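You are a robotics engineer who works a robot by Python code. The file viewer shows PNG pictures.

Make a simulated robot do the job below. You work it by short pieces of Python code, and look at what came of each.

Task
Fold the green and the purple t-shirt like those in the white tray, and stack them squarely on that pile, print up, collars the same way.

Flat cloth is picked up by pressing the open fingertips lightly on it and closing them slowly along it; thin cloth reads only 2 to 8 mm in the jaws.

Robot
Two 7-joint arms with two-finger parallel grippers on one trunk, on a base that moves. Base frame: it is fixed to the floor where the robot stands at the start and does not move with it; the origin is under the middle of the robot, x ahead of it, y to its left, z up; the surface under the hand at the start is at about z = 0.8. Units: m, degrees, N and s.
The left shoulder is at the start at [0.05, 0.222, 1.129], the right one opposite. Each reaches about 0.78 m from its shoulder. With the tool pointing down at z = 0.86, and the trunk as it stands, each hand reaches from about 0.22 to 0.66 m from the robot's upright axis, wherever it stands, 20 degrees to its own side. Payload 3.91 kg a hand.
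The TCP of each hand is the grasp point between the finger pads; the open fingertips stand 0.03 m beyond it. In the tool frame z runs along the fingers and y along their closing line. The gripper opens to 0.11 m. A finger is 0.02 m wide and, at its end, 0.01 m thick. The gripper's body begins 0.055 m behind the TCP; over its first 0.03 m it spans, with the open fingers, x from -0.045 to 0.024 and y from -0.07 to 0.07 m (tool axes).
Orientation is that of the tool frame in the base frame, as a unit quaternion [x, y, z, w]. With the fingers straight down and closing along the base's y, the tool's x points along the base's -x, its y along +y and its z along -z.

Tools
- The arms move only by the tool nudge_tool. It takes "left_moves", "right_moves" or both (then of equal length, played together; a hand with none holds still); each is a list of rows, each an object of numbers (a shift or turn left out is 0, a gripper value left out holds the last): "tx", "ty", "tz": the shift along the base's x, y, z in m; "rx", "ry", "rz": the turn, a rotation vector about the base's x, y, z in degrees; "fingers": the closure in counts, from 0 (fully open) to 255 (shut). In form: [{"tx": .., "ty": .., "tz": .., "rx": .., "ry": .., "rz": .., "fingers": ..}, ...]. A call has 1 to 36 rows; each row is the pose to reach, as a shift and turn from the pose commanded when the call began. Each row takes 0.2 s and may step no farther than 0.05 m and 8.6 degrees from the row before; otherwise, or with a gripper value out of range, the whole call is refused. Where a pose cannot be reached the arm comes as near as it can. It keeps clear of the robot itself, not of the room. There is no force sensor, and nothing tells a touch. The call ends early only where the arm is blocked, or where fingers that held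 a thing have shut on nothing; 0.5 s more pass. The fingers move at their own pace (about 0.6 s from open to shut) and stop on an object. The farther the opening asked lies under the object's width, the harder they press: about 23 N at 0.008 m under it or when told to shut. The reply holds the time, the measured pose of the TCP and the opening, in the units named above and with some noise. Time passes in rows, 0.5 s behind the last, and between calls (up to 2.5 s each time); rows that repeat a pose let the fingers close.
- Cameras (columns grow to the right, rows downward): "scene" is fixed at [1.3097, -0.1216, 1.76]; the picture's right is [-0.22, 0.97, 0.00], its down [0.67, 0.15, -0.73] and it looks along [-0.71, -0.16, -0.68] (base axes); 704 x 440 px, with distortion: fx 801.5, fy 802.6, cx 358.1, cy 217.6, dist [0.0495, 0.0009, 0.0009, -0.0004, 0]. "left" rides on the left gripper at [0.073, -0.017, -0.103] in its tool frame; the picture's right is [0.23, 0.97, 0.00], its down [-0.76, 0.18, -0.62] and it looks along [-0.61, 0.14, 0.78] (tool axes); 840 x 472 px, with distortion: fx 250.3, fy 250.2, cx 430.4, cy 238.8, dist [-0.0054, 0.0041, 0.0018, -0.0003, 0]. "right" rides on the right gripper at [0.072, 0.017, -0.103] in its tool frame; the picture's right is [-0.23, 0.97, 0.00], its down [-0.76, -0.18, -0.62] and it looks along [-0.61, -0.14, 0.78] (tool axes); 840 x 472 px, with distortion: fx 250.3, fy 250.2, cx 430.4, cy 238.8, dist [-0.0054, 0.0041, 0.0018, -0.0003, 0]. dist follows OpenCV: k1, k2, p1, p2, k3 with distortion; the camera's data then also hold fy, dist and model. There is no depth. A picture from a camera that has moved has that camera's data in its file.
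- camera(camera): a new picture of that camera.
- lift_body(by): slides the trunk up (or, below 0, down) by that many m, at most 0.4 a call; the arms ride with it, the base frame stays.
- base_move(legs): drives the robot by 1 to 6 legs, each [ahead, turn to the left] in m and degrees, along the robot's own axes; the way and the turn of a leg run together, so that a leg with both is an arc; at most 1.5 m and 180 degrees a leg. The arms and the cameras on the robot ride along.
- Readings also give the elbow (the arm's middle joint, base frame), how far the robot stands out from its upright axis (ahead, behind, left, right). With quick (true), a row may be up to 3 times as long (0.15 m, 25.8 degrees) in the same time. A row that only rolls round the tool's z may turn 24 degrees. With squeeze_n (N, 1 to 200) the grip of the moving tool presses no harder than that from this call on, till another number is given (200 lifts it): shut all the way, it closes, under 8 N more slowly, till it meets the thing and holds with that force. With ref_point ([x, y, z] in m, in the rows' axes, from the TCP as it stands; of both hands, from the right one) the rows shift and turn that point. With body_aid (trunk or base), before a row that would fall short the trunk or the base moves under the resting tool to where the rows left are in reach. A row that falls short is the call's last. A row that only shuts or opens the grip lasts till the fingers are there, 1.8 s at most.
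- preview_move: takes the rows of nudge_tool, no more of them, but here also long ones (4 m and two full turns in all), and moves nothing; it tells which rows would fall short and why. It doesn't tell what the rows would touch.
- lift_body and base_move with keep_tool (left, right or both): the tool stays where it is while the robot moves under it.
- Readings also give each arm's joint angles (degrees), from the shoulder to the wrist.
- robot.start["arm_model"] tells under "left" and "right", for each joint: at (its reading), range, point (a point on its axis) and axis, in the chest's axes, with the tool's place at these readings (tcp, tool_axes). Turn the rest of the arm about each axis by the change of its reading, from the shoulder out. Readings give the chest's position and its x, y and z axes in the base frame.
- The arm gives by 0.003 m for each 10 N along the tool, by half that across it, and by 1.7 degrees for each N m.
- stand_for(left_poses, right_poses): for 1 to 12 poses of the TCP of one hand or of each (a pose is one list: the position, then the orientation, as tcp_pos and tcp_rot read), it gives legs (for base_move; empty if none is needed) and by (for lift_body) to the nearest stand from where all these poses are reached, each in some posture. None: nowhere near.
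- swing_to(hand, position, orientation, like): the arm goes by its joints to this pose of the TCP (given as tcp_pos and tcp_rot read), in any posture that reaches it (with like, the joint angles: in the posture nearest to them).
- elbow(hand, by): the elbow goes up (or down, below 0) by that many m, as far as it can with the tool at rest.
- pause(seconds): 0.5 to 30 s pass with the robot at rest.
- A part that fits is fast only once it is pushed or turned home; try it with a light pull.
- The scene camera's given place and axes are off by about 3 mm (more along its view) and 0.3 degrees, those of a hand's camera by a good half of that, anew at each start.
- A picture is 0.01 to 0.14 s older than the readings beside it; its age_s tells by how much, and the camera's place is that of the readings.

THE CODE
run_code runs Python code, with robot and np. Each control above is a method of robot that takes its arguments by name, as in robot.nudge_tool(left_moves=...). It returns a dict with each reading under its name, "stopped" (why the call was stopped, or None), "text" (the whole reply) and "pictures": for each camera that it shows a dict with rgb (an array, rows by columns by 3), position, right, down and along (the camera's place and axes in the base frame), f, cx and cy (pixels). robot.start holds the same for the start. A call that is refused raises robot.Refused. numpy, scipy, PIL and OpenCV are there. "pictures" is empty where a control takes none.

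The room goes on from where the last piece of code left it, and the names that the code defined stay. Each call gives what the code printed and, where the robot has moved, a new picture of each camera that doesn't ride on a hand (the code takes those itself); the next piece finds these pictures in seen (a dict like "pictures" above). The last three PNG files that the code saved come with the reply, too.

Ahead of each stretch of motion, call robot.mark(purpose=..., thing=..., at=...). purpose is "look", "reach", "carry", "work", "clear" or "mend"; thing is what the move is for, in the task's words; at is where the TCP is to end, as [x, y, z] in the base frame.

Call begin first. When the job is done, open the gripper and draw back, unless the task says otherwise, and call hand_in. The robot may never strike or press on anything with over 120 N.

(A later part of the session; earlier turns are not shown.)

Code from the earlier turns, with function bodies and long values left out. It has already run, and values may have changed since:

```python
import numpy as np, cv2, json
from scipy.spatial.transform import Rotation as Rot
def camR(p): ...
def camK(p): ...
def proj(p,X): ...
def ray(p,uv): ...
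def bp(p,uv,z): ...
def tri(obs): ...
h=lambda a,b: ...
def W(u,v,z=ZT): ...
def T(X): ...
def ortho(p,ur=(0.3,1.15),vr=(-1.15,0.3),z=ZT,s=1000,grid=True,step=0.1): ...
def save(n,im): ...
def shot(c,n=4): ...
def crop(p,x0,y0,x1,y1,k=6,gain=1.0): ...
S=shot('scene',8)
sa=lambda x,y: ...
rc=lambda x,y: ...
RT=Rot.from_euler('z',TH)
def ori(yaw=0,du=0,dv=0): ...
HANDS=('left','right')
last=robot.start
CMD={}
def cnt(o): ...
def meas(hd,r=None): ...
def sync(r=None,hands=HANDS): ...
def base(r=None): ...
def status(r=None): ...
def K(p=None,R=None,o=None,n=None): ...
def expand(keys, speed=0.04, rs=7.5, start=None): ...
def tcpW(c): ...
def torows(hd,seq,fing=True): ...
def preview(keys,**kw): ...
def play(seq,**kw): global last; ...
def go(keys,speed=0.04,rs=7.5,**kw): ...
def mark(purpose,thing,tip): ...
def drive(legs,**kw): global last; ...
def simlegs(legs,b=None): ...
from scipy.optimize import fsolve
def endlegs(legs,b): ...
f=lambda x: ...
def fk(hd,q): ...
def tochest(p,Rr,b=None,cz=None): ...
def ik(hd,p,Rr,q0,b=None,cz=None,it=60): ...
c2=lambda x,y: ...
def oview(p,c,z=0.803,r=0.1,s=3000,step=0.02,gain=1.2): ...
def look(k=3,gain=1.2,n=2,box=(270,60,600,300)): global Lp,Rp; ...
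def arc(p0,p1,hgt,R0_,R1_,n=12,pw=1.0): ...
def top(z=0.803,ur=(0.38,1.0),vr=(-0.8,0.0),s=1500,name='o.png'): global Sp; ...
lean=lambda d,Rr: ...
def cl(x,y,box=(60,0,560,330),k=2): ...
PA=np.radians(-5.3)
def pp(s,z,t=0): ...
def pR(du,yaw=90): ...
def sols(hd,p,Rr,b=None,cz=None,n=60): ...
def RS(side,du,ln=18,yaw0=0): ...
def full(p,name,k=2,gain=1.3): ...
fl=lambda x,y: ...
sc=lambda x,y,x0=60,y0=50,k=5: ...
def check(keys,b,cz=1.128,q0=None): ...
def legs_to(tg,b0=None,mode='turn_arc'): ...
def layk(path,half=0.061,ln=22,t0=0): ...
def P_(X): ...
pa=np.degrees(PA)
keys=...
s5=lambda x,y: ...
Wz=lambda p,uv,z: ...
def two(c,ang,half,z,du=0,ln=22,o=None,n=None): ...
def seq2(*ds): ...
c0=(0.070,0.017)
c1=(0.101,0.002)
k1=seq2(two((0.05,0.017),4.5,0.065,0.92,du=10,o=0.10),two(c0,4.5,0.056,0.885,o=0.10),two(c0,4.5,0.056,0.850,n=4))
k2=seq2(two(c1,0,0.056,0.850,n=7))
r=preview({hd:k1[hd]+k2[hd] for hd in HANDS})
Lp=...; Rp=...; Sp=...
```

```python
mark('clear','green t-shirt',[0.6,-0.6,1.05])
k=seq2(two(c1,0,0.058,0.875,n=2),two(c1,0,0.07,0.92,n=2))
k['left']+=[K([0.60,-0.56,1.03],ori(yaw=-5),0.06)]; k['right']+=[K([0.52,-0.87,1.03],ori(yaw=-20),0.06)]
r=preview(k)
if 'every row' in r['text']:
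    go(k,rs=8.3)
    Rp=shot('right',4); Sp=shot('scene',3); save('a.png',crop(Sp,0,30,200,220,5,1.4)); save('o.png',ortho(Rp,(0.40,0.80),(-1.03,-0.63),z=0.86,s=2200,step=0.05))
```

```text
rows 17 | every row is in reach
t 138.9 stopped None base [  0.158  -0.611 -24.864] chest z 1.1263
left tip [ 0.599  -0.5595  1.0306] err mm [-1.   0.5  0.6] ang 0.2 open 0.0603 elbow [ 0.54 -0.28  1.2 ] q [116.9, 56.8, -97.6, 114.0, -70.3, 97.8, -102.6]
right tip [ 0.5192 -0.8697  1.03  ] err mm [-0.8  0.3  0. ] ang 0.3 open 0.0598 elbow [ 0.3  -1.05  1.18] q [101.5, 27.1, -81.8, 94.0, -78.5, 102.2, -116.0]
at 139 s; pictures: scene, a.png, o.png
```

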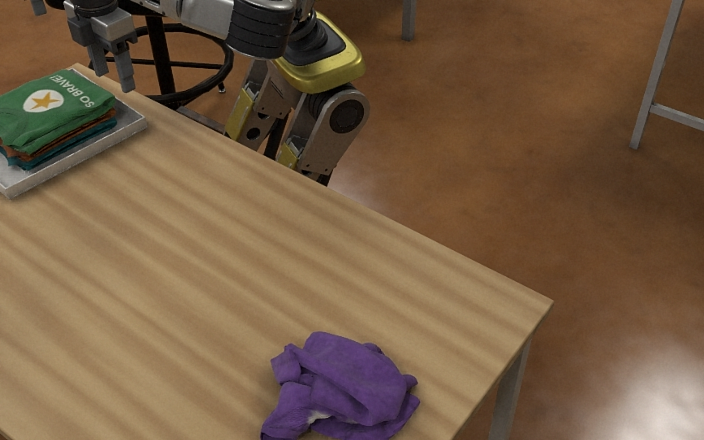

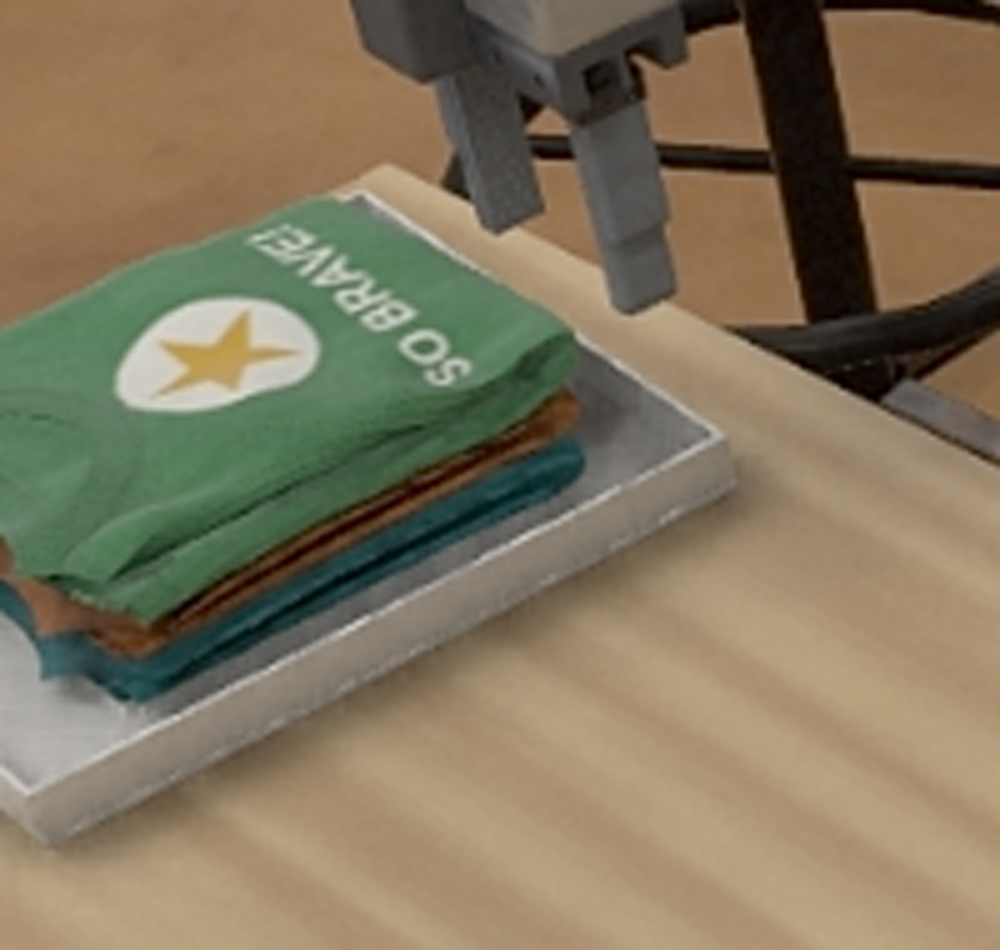

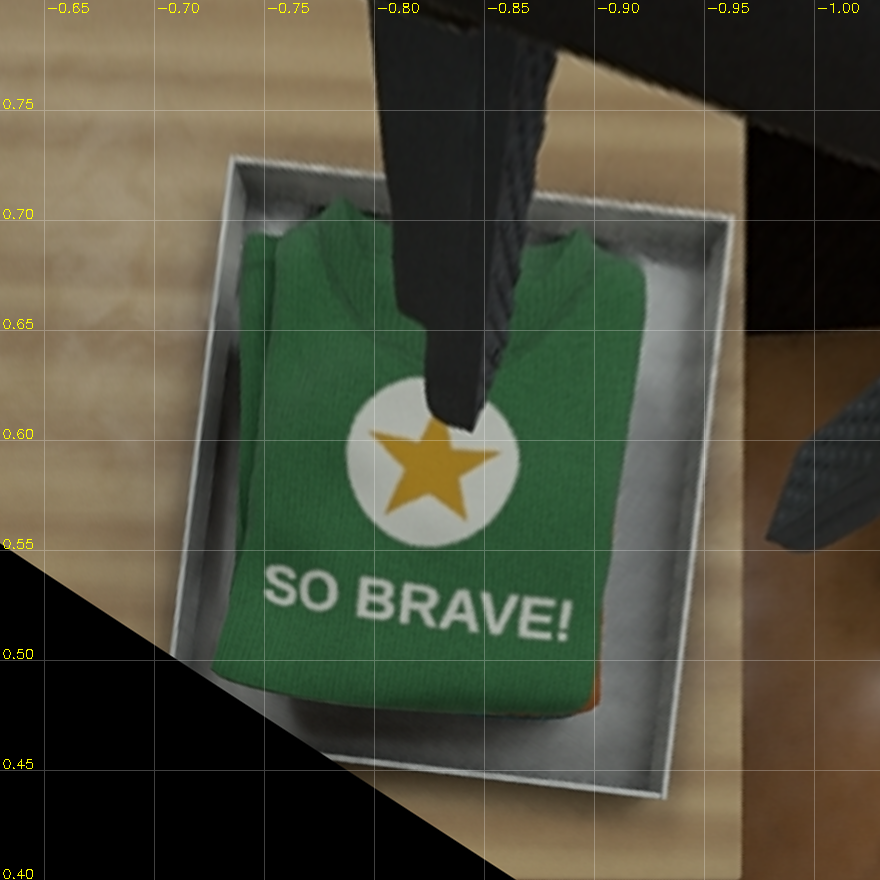

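```python
b0=base()
f=lambda x:[[x[0],-48],[0,x[1]],[0.22,-(b0[2]-48+x[1])]]
x=fsolve(lambda x:endlegs(f(x),b0)[:2]-[0.215,-0.35],[-0.27,90]); legs=[[round(float(a),4),round(float(b),2)] for a,b in f(x)]; print(legs); simlegs(legs)
```

```text
code50:4: RuntimeWarning: The iteration is not making good progress, as measured by the 
 improvement from the last five Jacobian evaluations.
  x=fsolve(lambda x:endlegs(f(x),b0)[:2]-[0.215,-0.35],[-0.27,90]); legs=[[round(float(a),4),round(float(b),2)] for a,b in f(x)]; print(legs); simlegs(legs)
[[-0.2021, -48.0], [0.0, 134.46], [0.22, -61.6]]
0.029 -0.463 -72.9
0.029 -0.463 61.6
0.209 -0.356 -0.0
at 139 s; pictures: none, as the robot has not moved
```

```python
f=lambda x:[[x[0],-55],[0,20-(b0[2]-55)],[x[1],-20]]
x=fsolve(lambda x:endlegs(f(x),b0)[:2]-[0.212,-0.35],[-0.27,0.25]); legs=[[round(float(a),4),round(float(b),2)] for a,b in f(x)]; print(legs); simlegs(legs)
mark('reach','purple t-shirt',[0.72,-0.05,0.88])
drive(legs); print(last['text'][-60:])
Lp=shot('left',4); full(Lp,'l.png',gain=1.5)
```

```text
[[-0.2901, -55.0], [0.0, 99.86], [0.2292, -20.0]]
-0.013 -0.39 -79.9
-0.013 -0.39 20.0
0.212 -0.35 -0.0
t 147.5 stopped None base [ 0.208 -0.343  0.736] chest z 1.1264
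left tip [ 0.5852 -0.1088  1.0299] err mm [0. 0. 0.] ang 0.0 open 0.0603 elbow [0.41 0.12 1.2 ] q [116.7, 56.6, -97.5, 114.0, -70.5, 97.8, -102.4]
right tip [ 0.6468 -0.4222  1.0299] err mm [0. 0. 0.] ang 0.0 open 0.0598 elbow [ 0.53 -0.68  1.18] q [101.5, 27.0, -81.8, 93.9, -78.5, 102.4, -115.8]
 -0.0003], [0.3916, 0.9202, 0.0002], [0.0002, -0.0003, 1.0]]
at 148 s; pictures: scene, l.png
```

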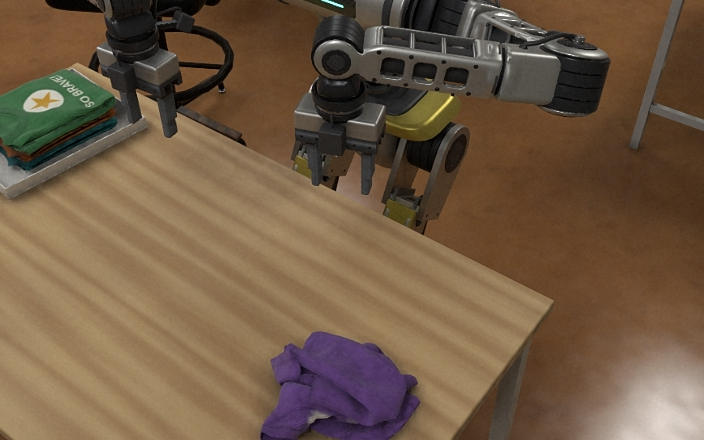

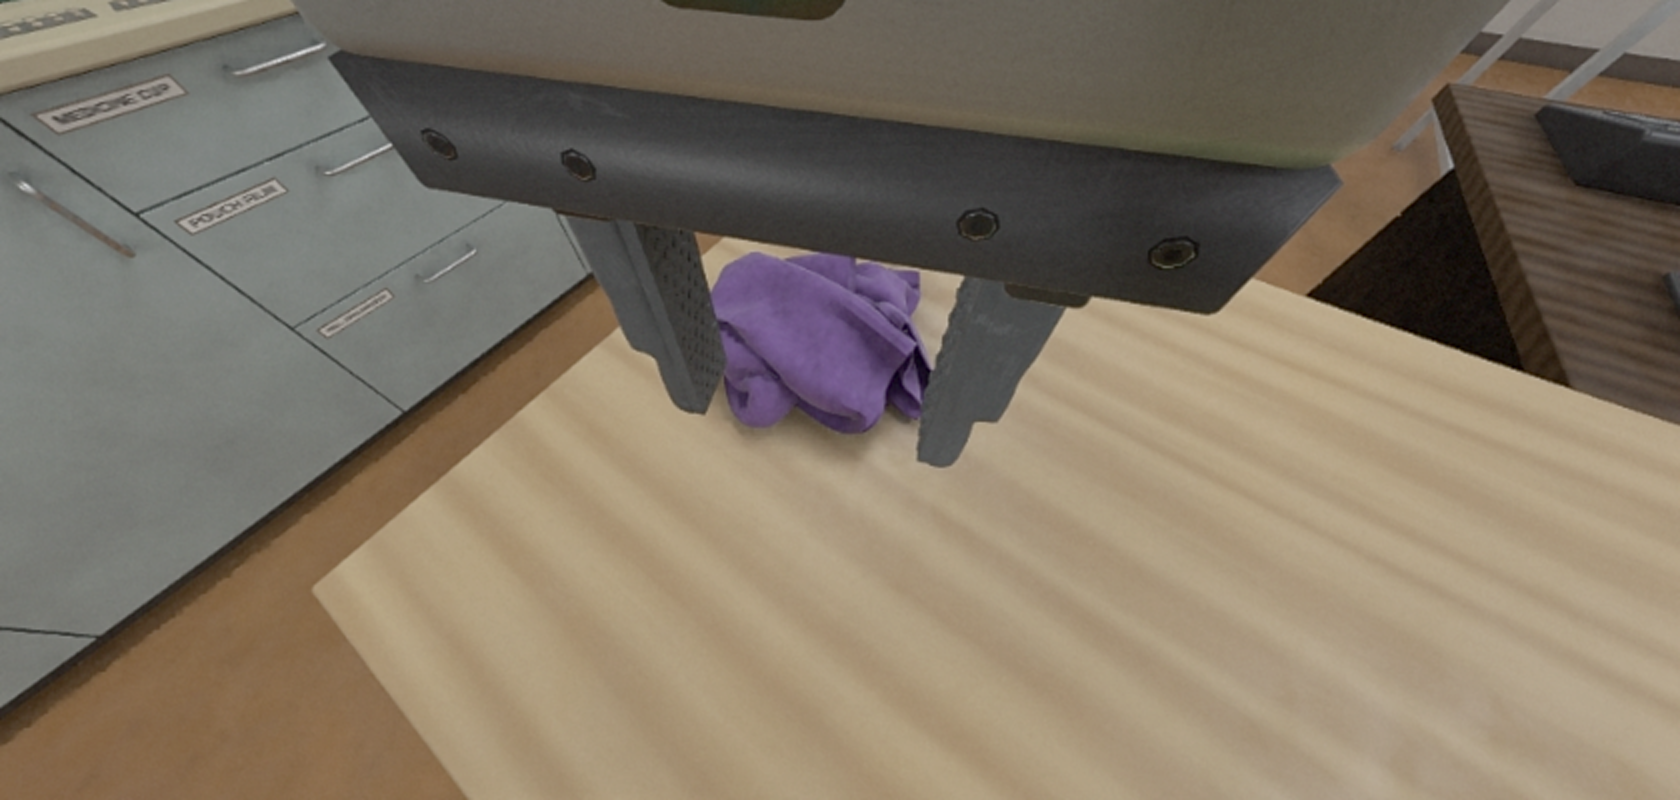

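```python
La=Lp
k={'left':[K([0.755,-0.035,0.925],ori(yaw=15,du=-3),0.11)]}
r=preview(k)
if 'every row' in r['text']:
    go(k); Lb=shot('left',8); Sp=shot('scene',8)
    def big(p,box,name,k=4,gain=1.7,flip=True):
        im=crop(p,*box,k,gain); save(name,im[::-1,::-1] if flip else im)
    big(Lb,(200,0,660,290),'l.png'); big(La,(350,160,510,290),'l2.png',8)
```

```text
rows 6 | every row is in reach
t 149.3 stopped None base [ 0.209 -0.343  0.736] chest z 1.1266
left tip [ 0.7552 -0.0352  0.9252] err mm [ 0.2 -0.2  0.2] ang 0.2 open 0.11 elbow [0.49 0.06 1.16] q [98.7, 39.7, -102.6, 64.0, -79.7, 89.3, -142.6]
right tip [ 0.6472 -0.422   1.0302] err mm [0.3 0.1 0.3] ang 0.1 open 0.0598 elbow [ 0.53 -0.68  1.18] q [101.5, 27.0, -81.8, 93.9, -78.5, 102.4, -115.8]
at 149 s; pictures: scene, l.png, l2.png
```

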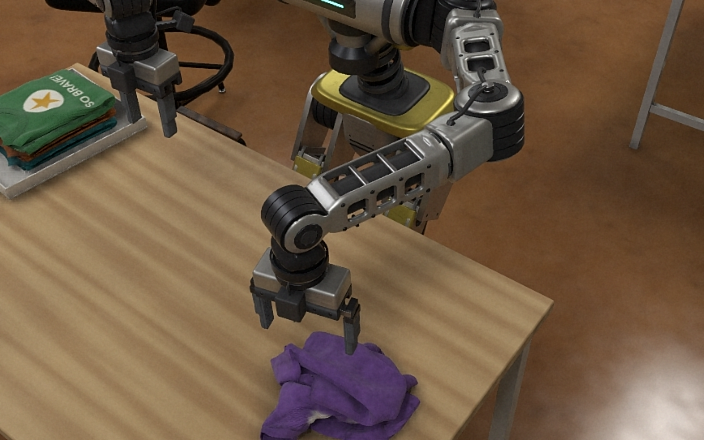

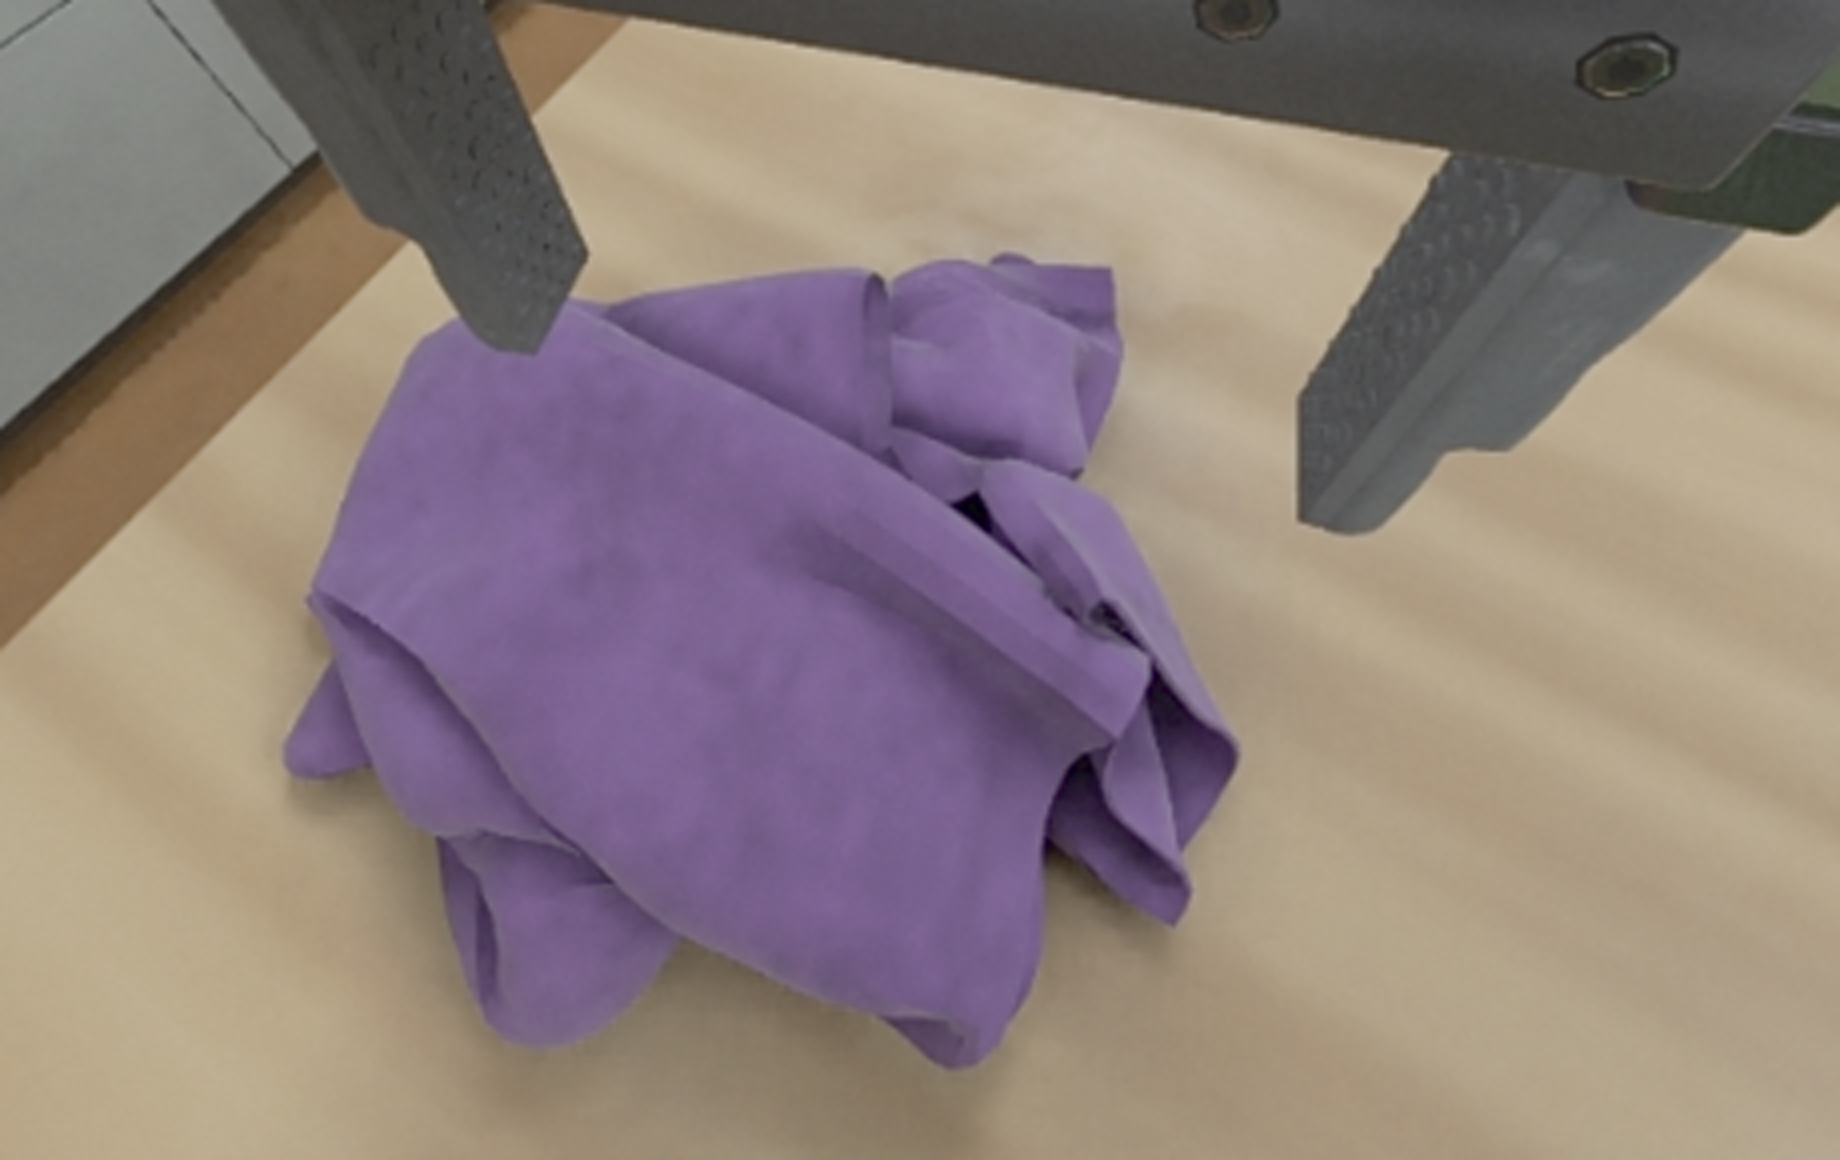

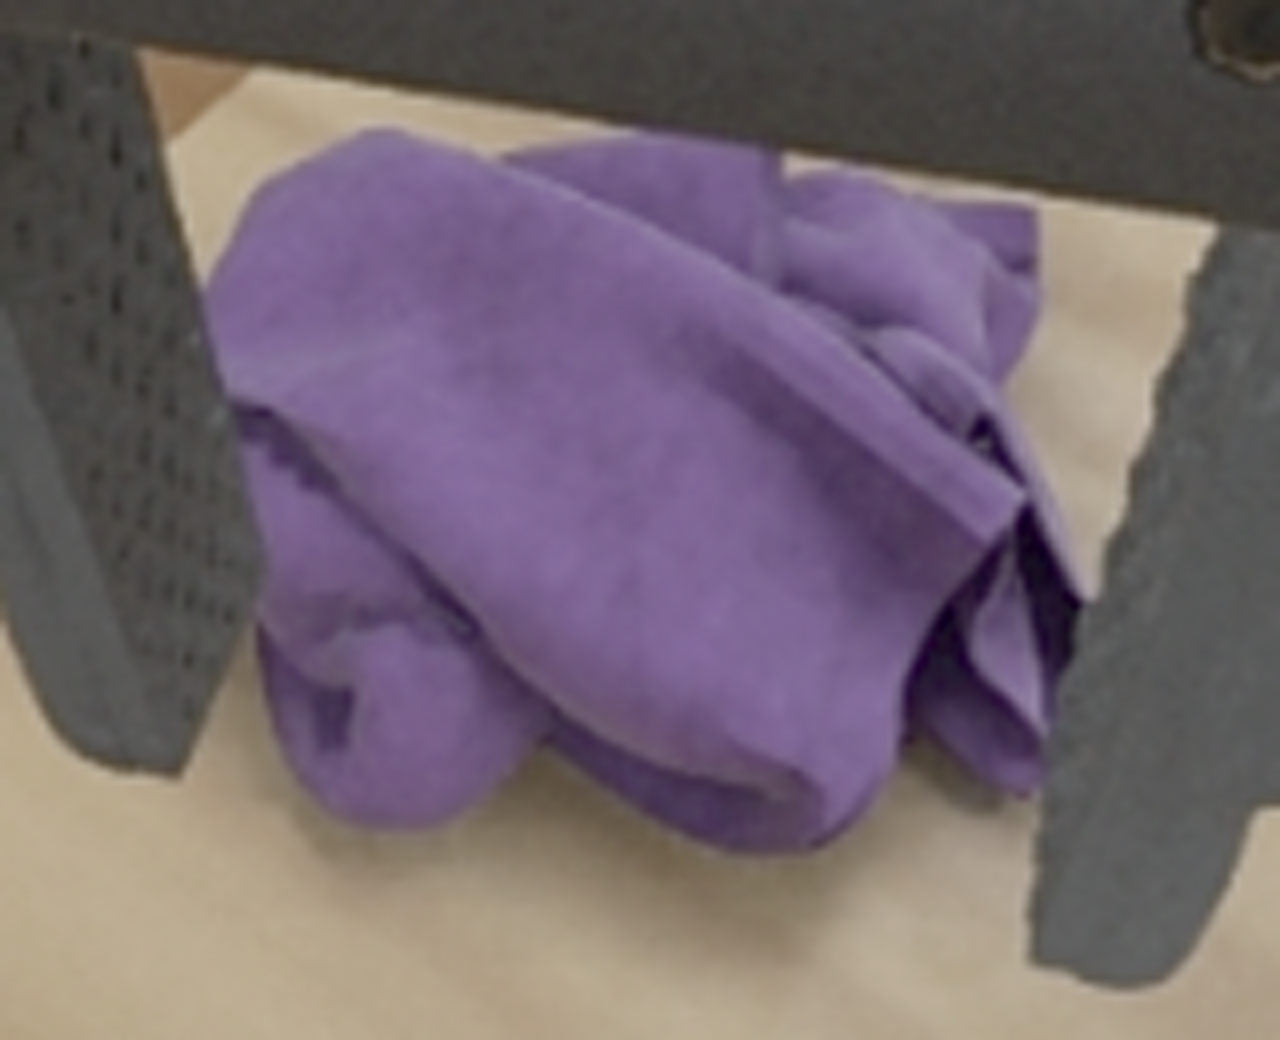

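```python
def enh(p,box,name,k=6,flip=True,clip=3.0):
    im=p['rgb'][box[1]:box[3],box[0]:box[2]]
    im=cv2.resize(im,None,fx=k,fy=k,interpolation=cv2.INTER_CUBIC)
    lab=cv2.cvtColor(im,cv2.COLOR_RGB2LAB); lab[...,0]=cv2.createCLAHE(clip,(4,4)).apply(lab[...,0]); im=cv2.cvtColor(lab,cv2.COLOR_LAB2RGB)
    im=(255*(im/255.)**(1/1.3)).astype(np.uint8); im=im[::-1,::-1] if flip else im
    if name: save(name,np.ascontiguousarray(im))
    return im
Lb=shot('left',20)
enh(Lb,(340,10,600,240),'l.png',6); enh(shot('scene',20),(250,320,430,440),'s.png',8,False)
```

```text
at 149 s; pictures: l.png, s.png
```

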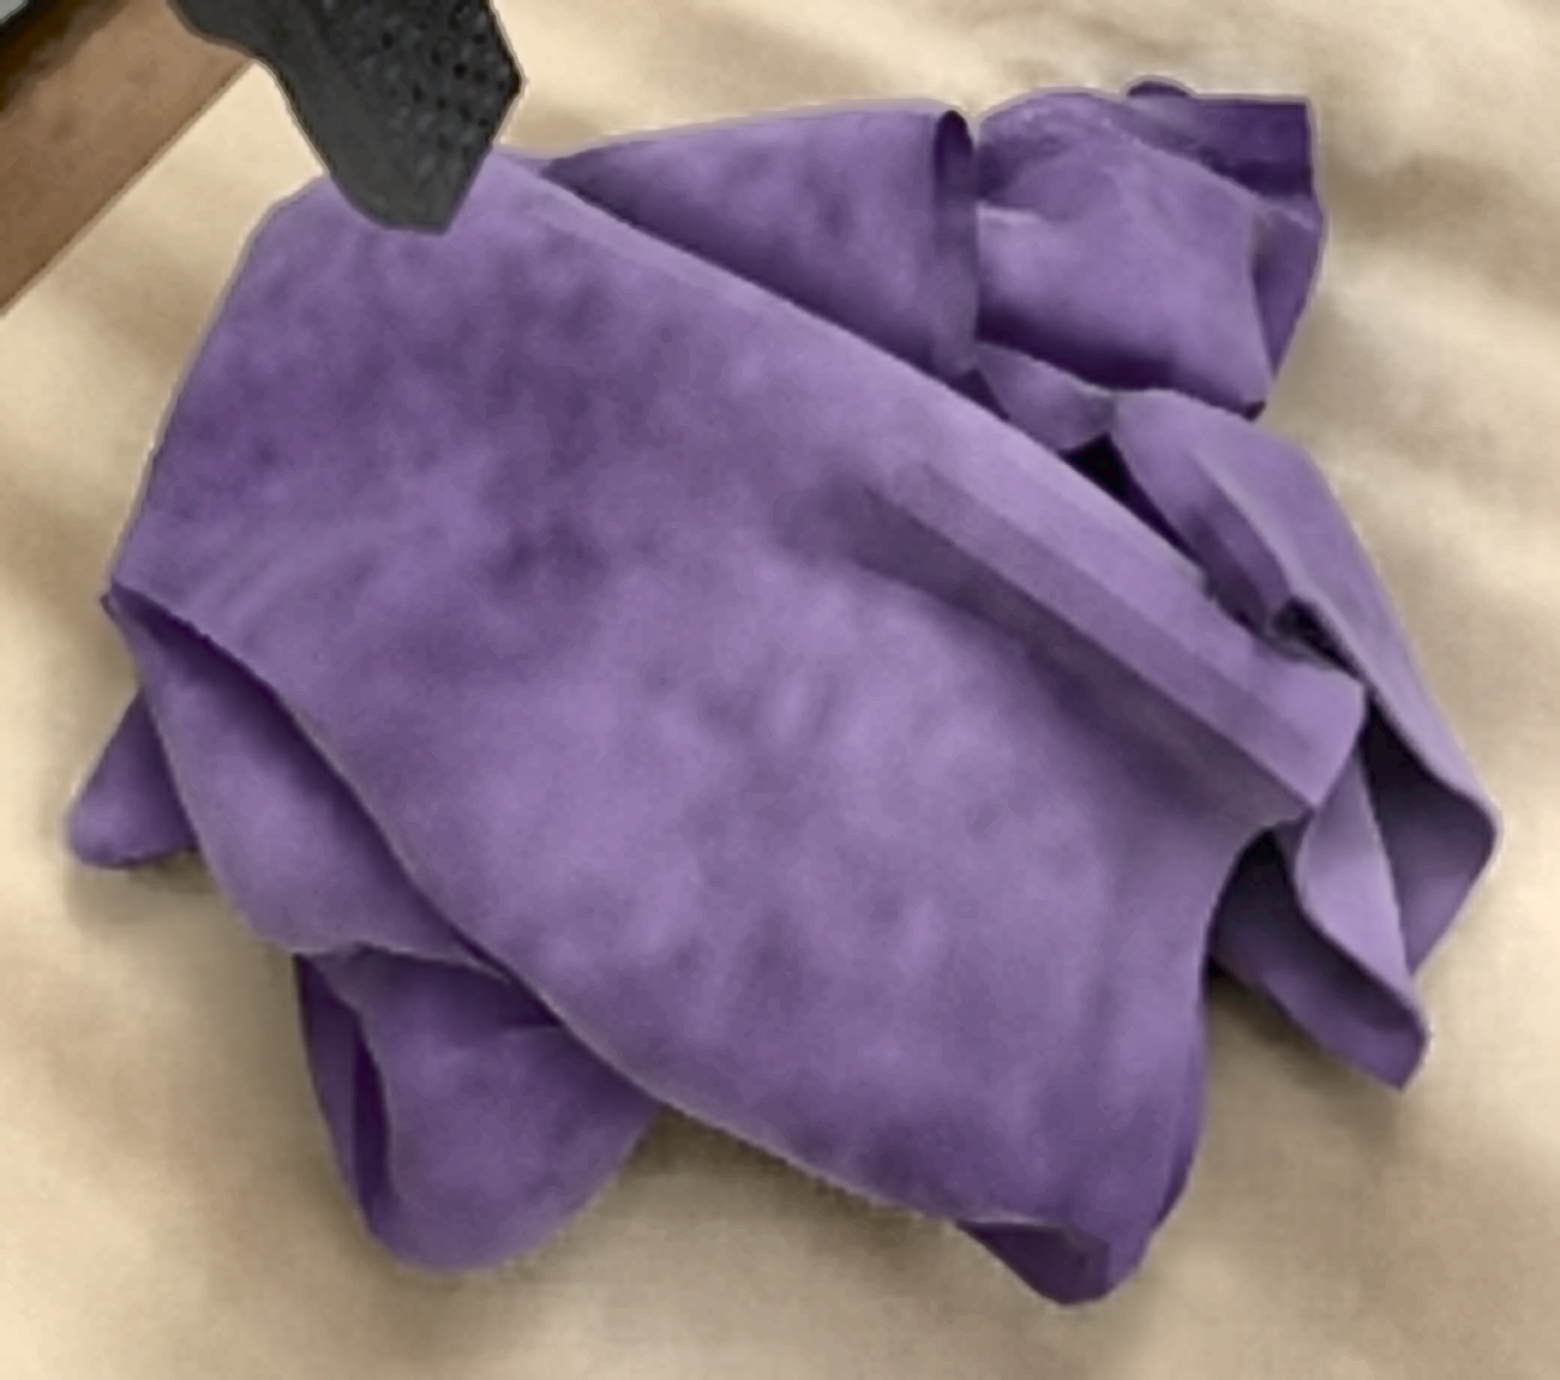

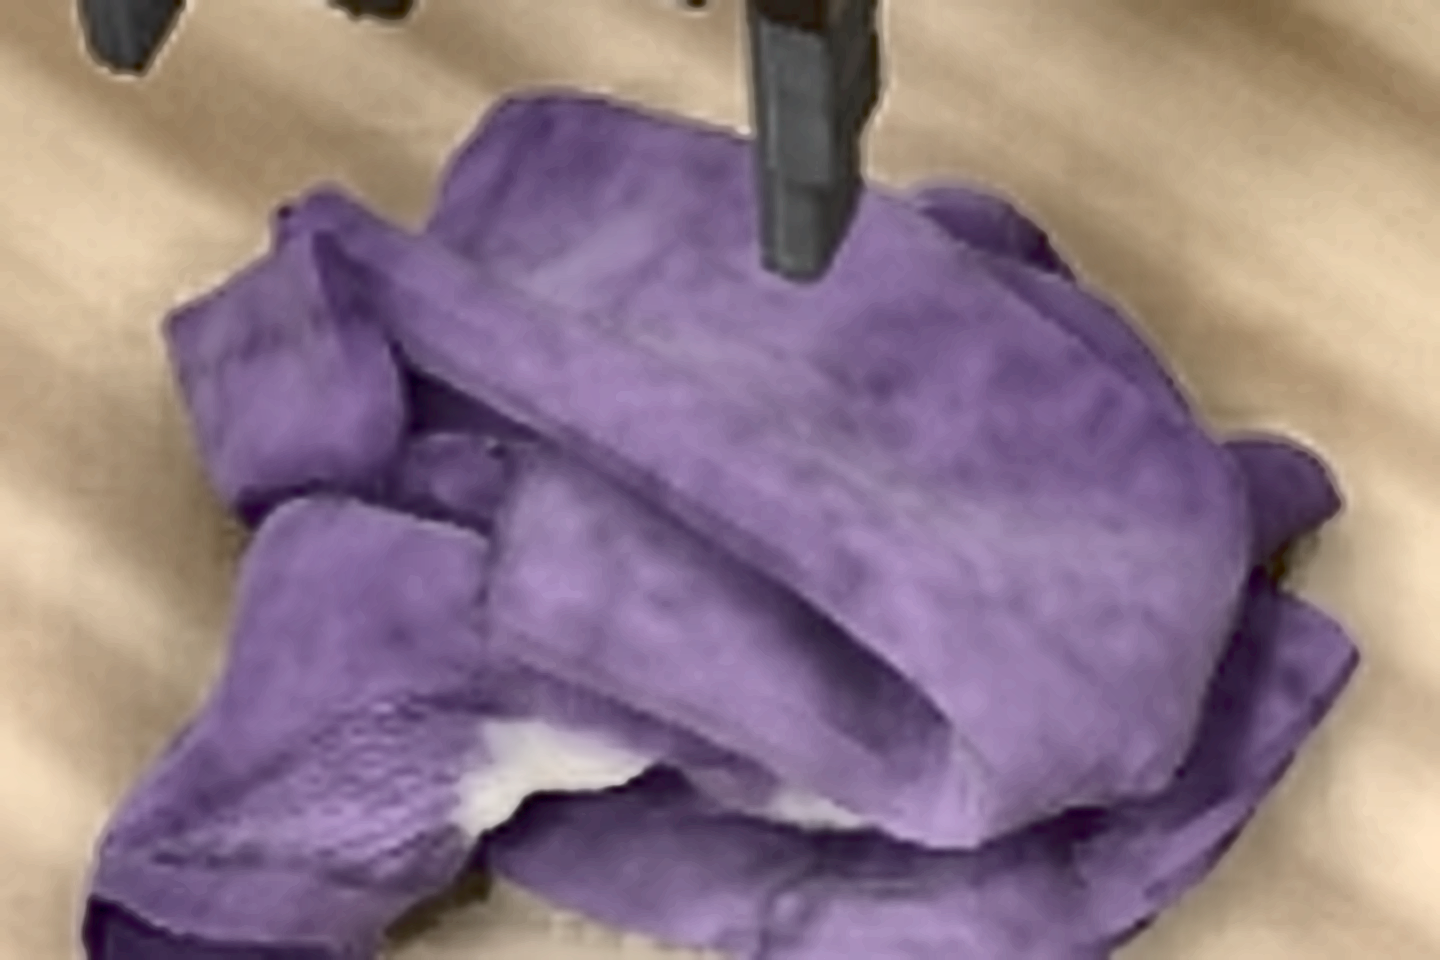

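```python
eb=lambda x,y:(600-(x+.5)/6-.5,240-(y+.5)/6-.5); ea=lambda x,y:(510-(x+.5)/8-.5,290-(y+.5)/8-.5); es=lambda x,y:(250+(x+.5)/8-.5,320+(y+.5)/8-.5)
for n,o in {'A':[(Lb,eb(1110,1245)),(La,ea(822,800))],'Abottom':[(Lb,eb(1075,1302)),(La,ea(780,853))],'Atop':[(Lb,eb(1140,1250)),(Sp,es(510,100))],'seam':[(Lb,eb(110,585)),(La,ea(235,400))],'pleat':[(Lb,eb(1365,688)),(La,ea(1028,495)),(Sp,es(330,190))],
 'pleat2':[(Lb,eb(1310,805)),(La,ea(985,540))],'B':[(Lb,eb(1290,603)),(La,ea(980,415)),(Sp,es(320,235))],'loop':[(Lb,eb(1495,830)),(Sp,es(168,322))],'tipC':[(Lb,eb(1405,1085)),(La,ea(1030,795))],'collar':[(Lb,eb(1308,100)),(La,ea(1037,205))]}.items():
    X,e=tri(o); print(n,T(X).round(4),np.round(e,4))
```

```text
A [ 0.685  -0.0829  0.8294] [0. 0.]
Abottom [ 0.677  -0.081   0.8186] [0.0013 0.0013]
Atop [ 0.6855 -0.0857  0.8267] [0.001 0.001]
seam [0.6848 0.0592 0.8559] [0.0062 0.0062]
pleat [ 0.7447 -0.0845  0.8618] [0.0045 0.0048 0.0072]
pleat2 [ 0.7358 -0.0854  0.8543] [0.0007 0.0007]
B [ 0.7524 -0.0731  0.8662] [0.0008 0.0014 0.002 ]
loop [ 0.7527 -0.112   0.8112] [0.0012 0.0012]
tipC [ 0.7182 -0.1121  0.8094] [0. 0.]
collar [ 0.8556 -0.0428  0.8167] [0.0002 0.0002]
at 149 s; pictures: none, as the robot has not moved
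```

```python
RA=RS('left',52,28,90); print(RA.apply([0,0,1]))
k={'right':[K([0.64,-0.24,0.92],RS('left',30,15,60),0.055),K([0.668,-0.115,0.842],RA,0.055)]}
r=preview(k)
k2={'right':[K([0.64,-0.24,0.92],Rot.from_rotvec(0.55*(RA*CMD['right']['R'].inv()).as_rotvec())*CMD['right']['R'],0.055),K([0.668,-0.115,0.842],RA,0.055)]}
print(np.degrees((RA*CMD['right']['R'].inv()).as_rotvec()))
r=preview(k2)
print(sols('right',[0.70,-0.058,0.833],RA,n=30))
```

```text
[ 0.46947156  0.6957722  -0.54359682]
rows 24 | right hand would fall short: row 13, 14, 15, 16, 17, 18, 19, 20, 21, 24 (row 13: joint 7 at its end (1 is at the shoulder); short by 0.012 m and 9.0 degrees; another posture of the arm reaches the last pose; with body_aid the robot looks for a place from which the rows are in reach)
[-32.25516618 -72.05650022 142.70717504]
rows 22 | right hand would fall short: row 21, 22 (row 21: joint 5, 7 at its end (1 is at the shoulder); short by 0.007 m and 4.0 degrees; another posture of the arm reaches the last pose; with body_aid the robot looks for a place from which the rows are in reach)
[[  35.  -21.  -49.   64.   16.  -45. -112.   22.  -10.  -22.]
 [  38.  -19.  -54.   64. -162.   44.   73.   23.  -11.  -21.]
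 [  40.  -18.  -57.   64.   19.  -43. -104.   24.  -12.  -21.]
 [  55.  -12.  -78.   64.   27.  -37.  -81.   29.  -14.  -16.]
 [  55.  -12.  -79.   64.   27.  -37.  -81.   29.  -14.  -16.]
 [  57.  -11.  -82.   64.   28.  -36.  -77.   29.  -15.  -15.]
 [  62.  -11.  -88.   64.   29.  -33.  -70.   30.  -15.  -14.]
 [  63.  -11.  -90.   64. -151.   33.  112.   31.  -15.  -13.]
 [  75.  -13. -107.   64. -150.   27.  133.   32.  -14.   -8.]
 [  78.  -13. -111.   64.   29.  -25.  -41.   33.  -13.   -7.]
 [  90.  -21. -130.   64.   19.  -19.   -6.   32.  -10.   -1.]]
at 149 s; pictures: scene
```

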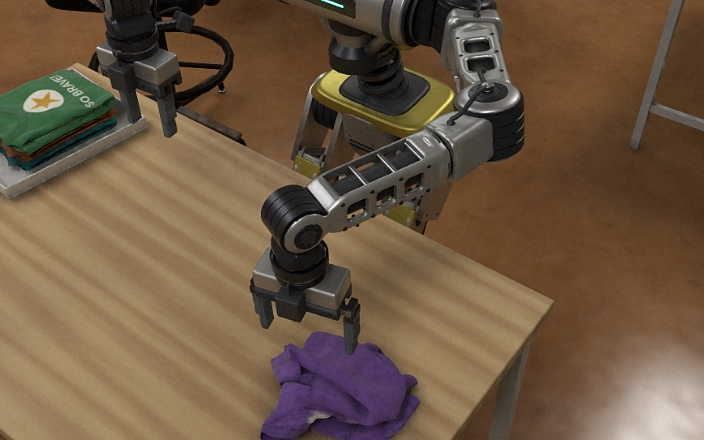

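```python
def torows(hd,seq,fing=True):
    c=CMD[hd]; p0=tcpW(c); rows=[]; prev=np.zeros(3)
    for s in seq:
        d=tcpW(s)-p0; rv=np.degrees(RT.apply((s['R']*c['R'].inv()).as_rotvec()))
        n=np.linalg.norm(rv)
        if n>90:
            alt=rv*(n-360)/n
            if np.linalg.norm(alt-prev)<np.linalg.norm(rv-prev): rv=alt
        prev=rv
        row=dict(tx=d[0],ty=d[1],tz=d[2],rx=rv[0],ry=rv[1],rz=rv[2])
        if fing: row['fingers']=round(cnt(s['o']))
        rows.append({k:round(float(v),5) for k,v in row.items()})
    return rows
k={'right':[K([0.645,-0.34,0.98],ori(yaw=-70,dv=10),0.055),K([0.645,-0.24,0.92],ori(yaw=-140,du=15,dv=28)),K([0.668,-0.115,0.842],RA)]}
r=preview(k,rs=8.3)
mark('reach','purple t-shirt',[0.70,-0.06,0.833])
if 'every row' in r['text']:
    go(k,rs=8.3); Rp=shot('right',8); Lp=shot('left',8)
    enh(Rp,(200,0,680,300),'r.png',3); enh(Lp,(280,0,620,260),'l.png',4)
```

```text
rows 26 | every row is in reach
t 155.0 stopped None base [ 0.209 -0.343  0.736] chest z 1.1268
left tip [ 0.7552 -0.0351  0.9252] err mm [ 0.2 -0.1  0.2] ang 0.2 open 0.11 elbow [0.49 0.06 1.16] q [98.7, 39.8, -102.6, 64.2, -79.7, 89.2, -142.4]
right tip [ 0.6688 -0.1147  0.8422] err mm [0.8 0.3 0.2] ang 0.2 open 0.0538 elbow [ 0.5  -0.55  0.95] q [53.9, 1.5, -81.1, 86.0, -157.8, 43.9, 107.7]
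at 155 s; pictures: scene, r.png, l.png
```

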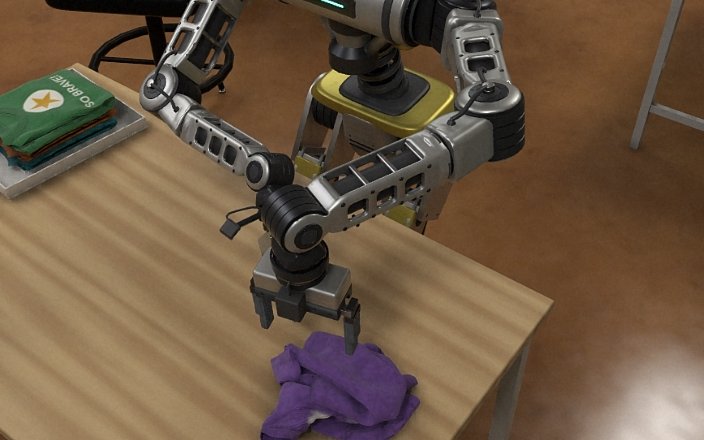

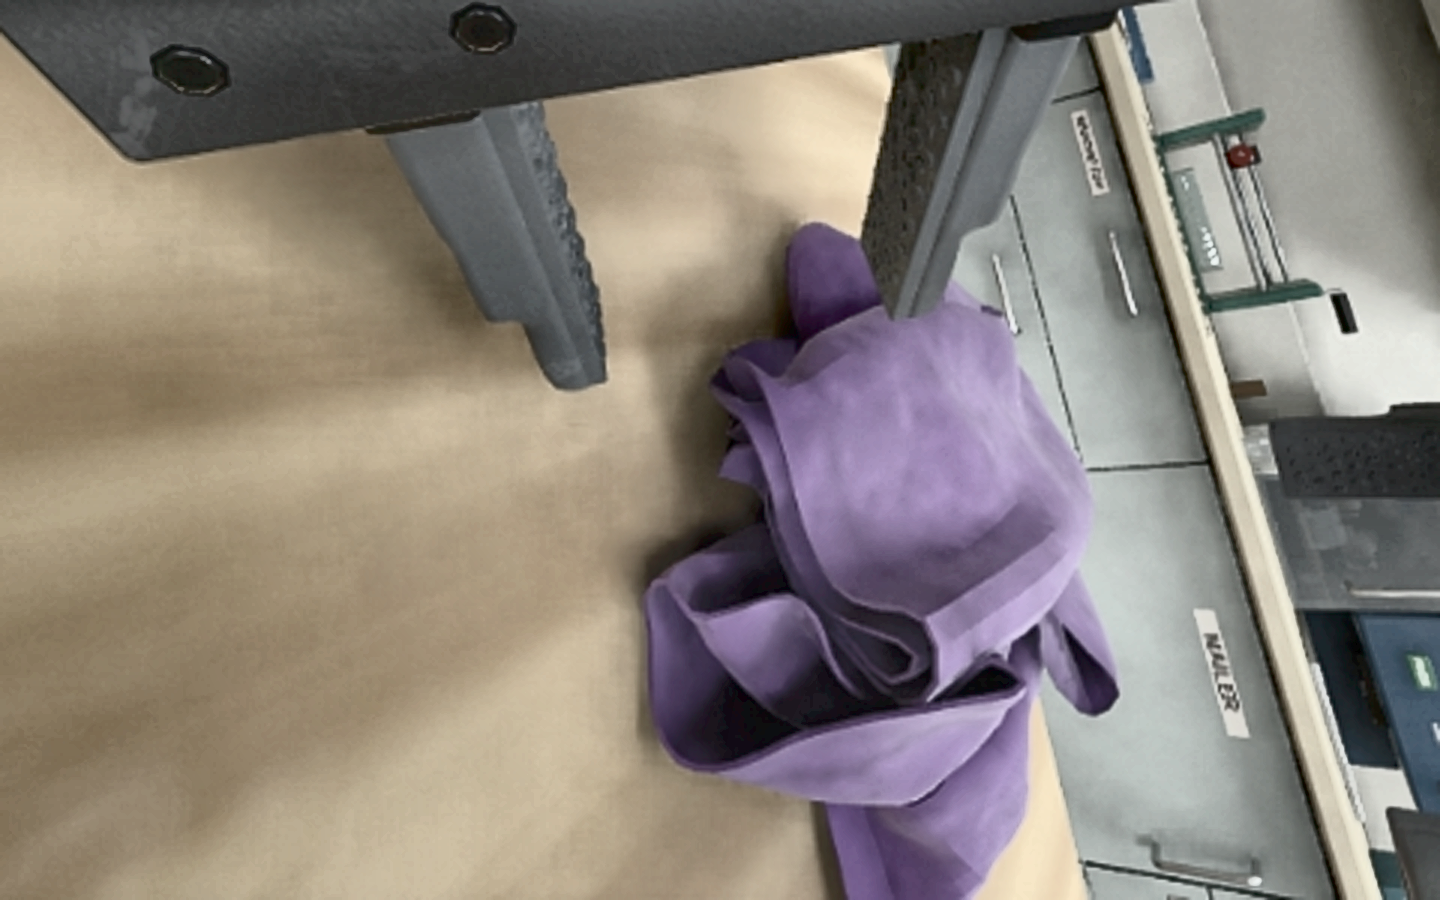

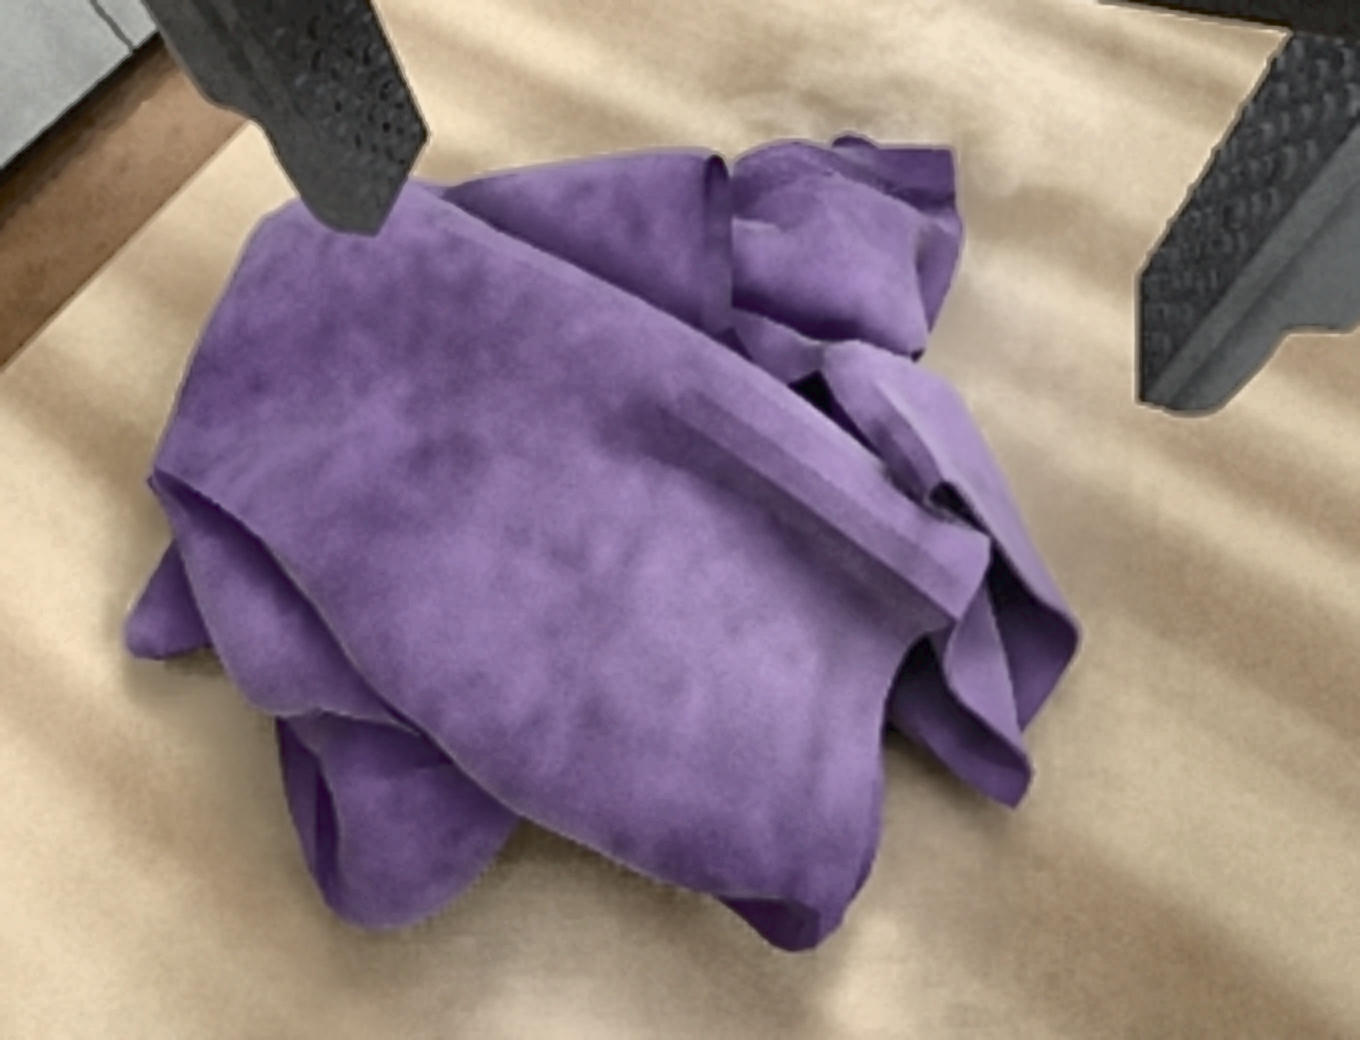

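```python
Rp=shot('right',24)
im=enh(Rp,(320,20,480,240),None,8,clip=2.0); save('r.png',np.ascontiguousarray(np.rot90(im,1)))
```

```text
at 155 s; pictures: r.png
```

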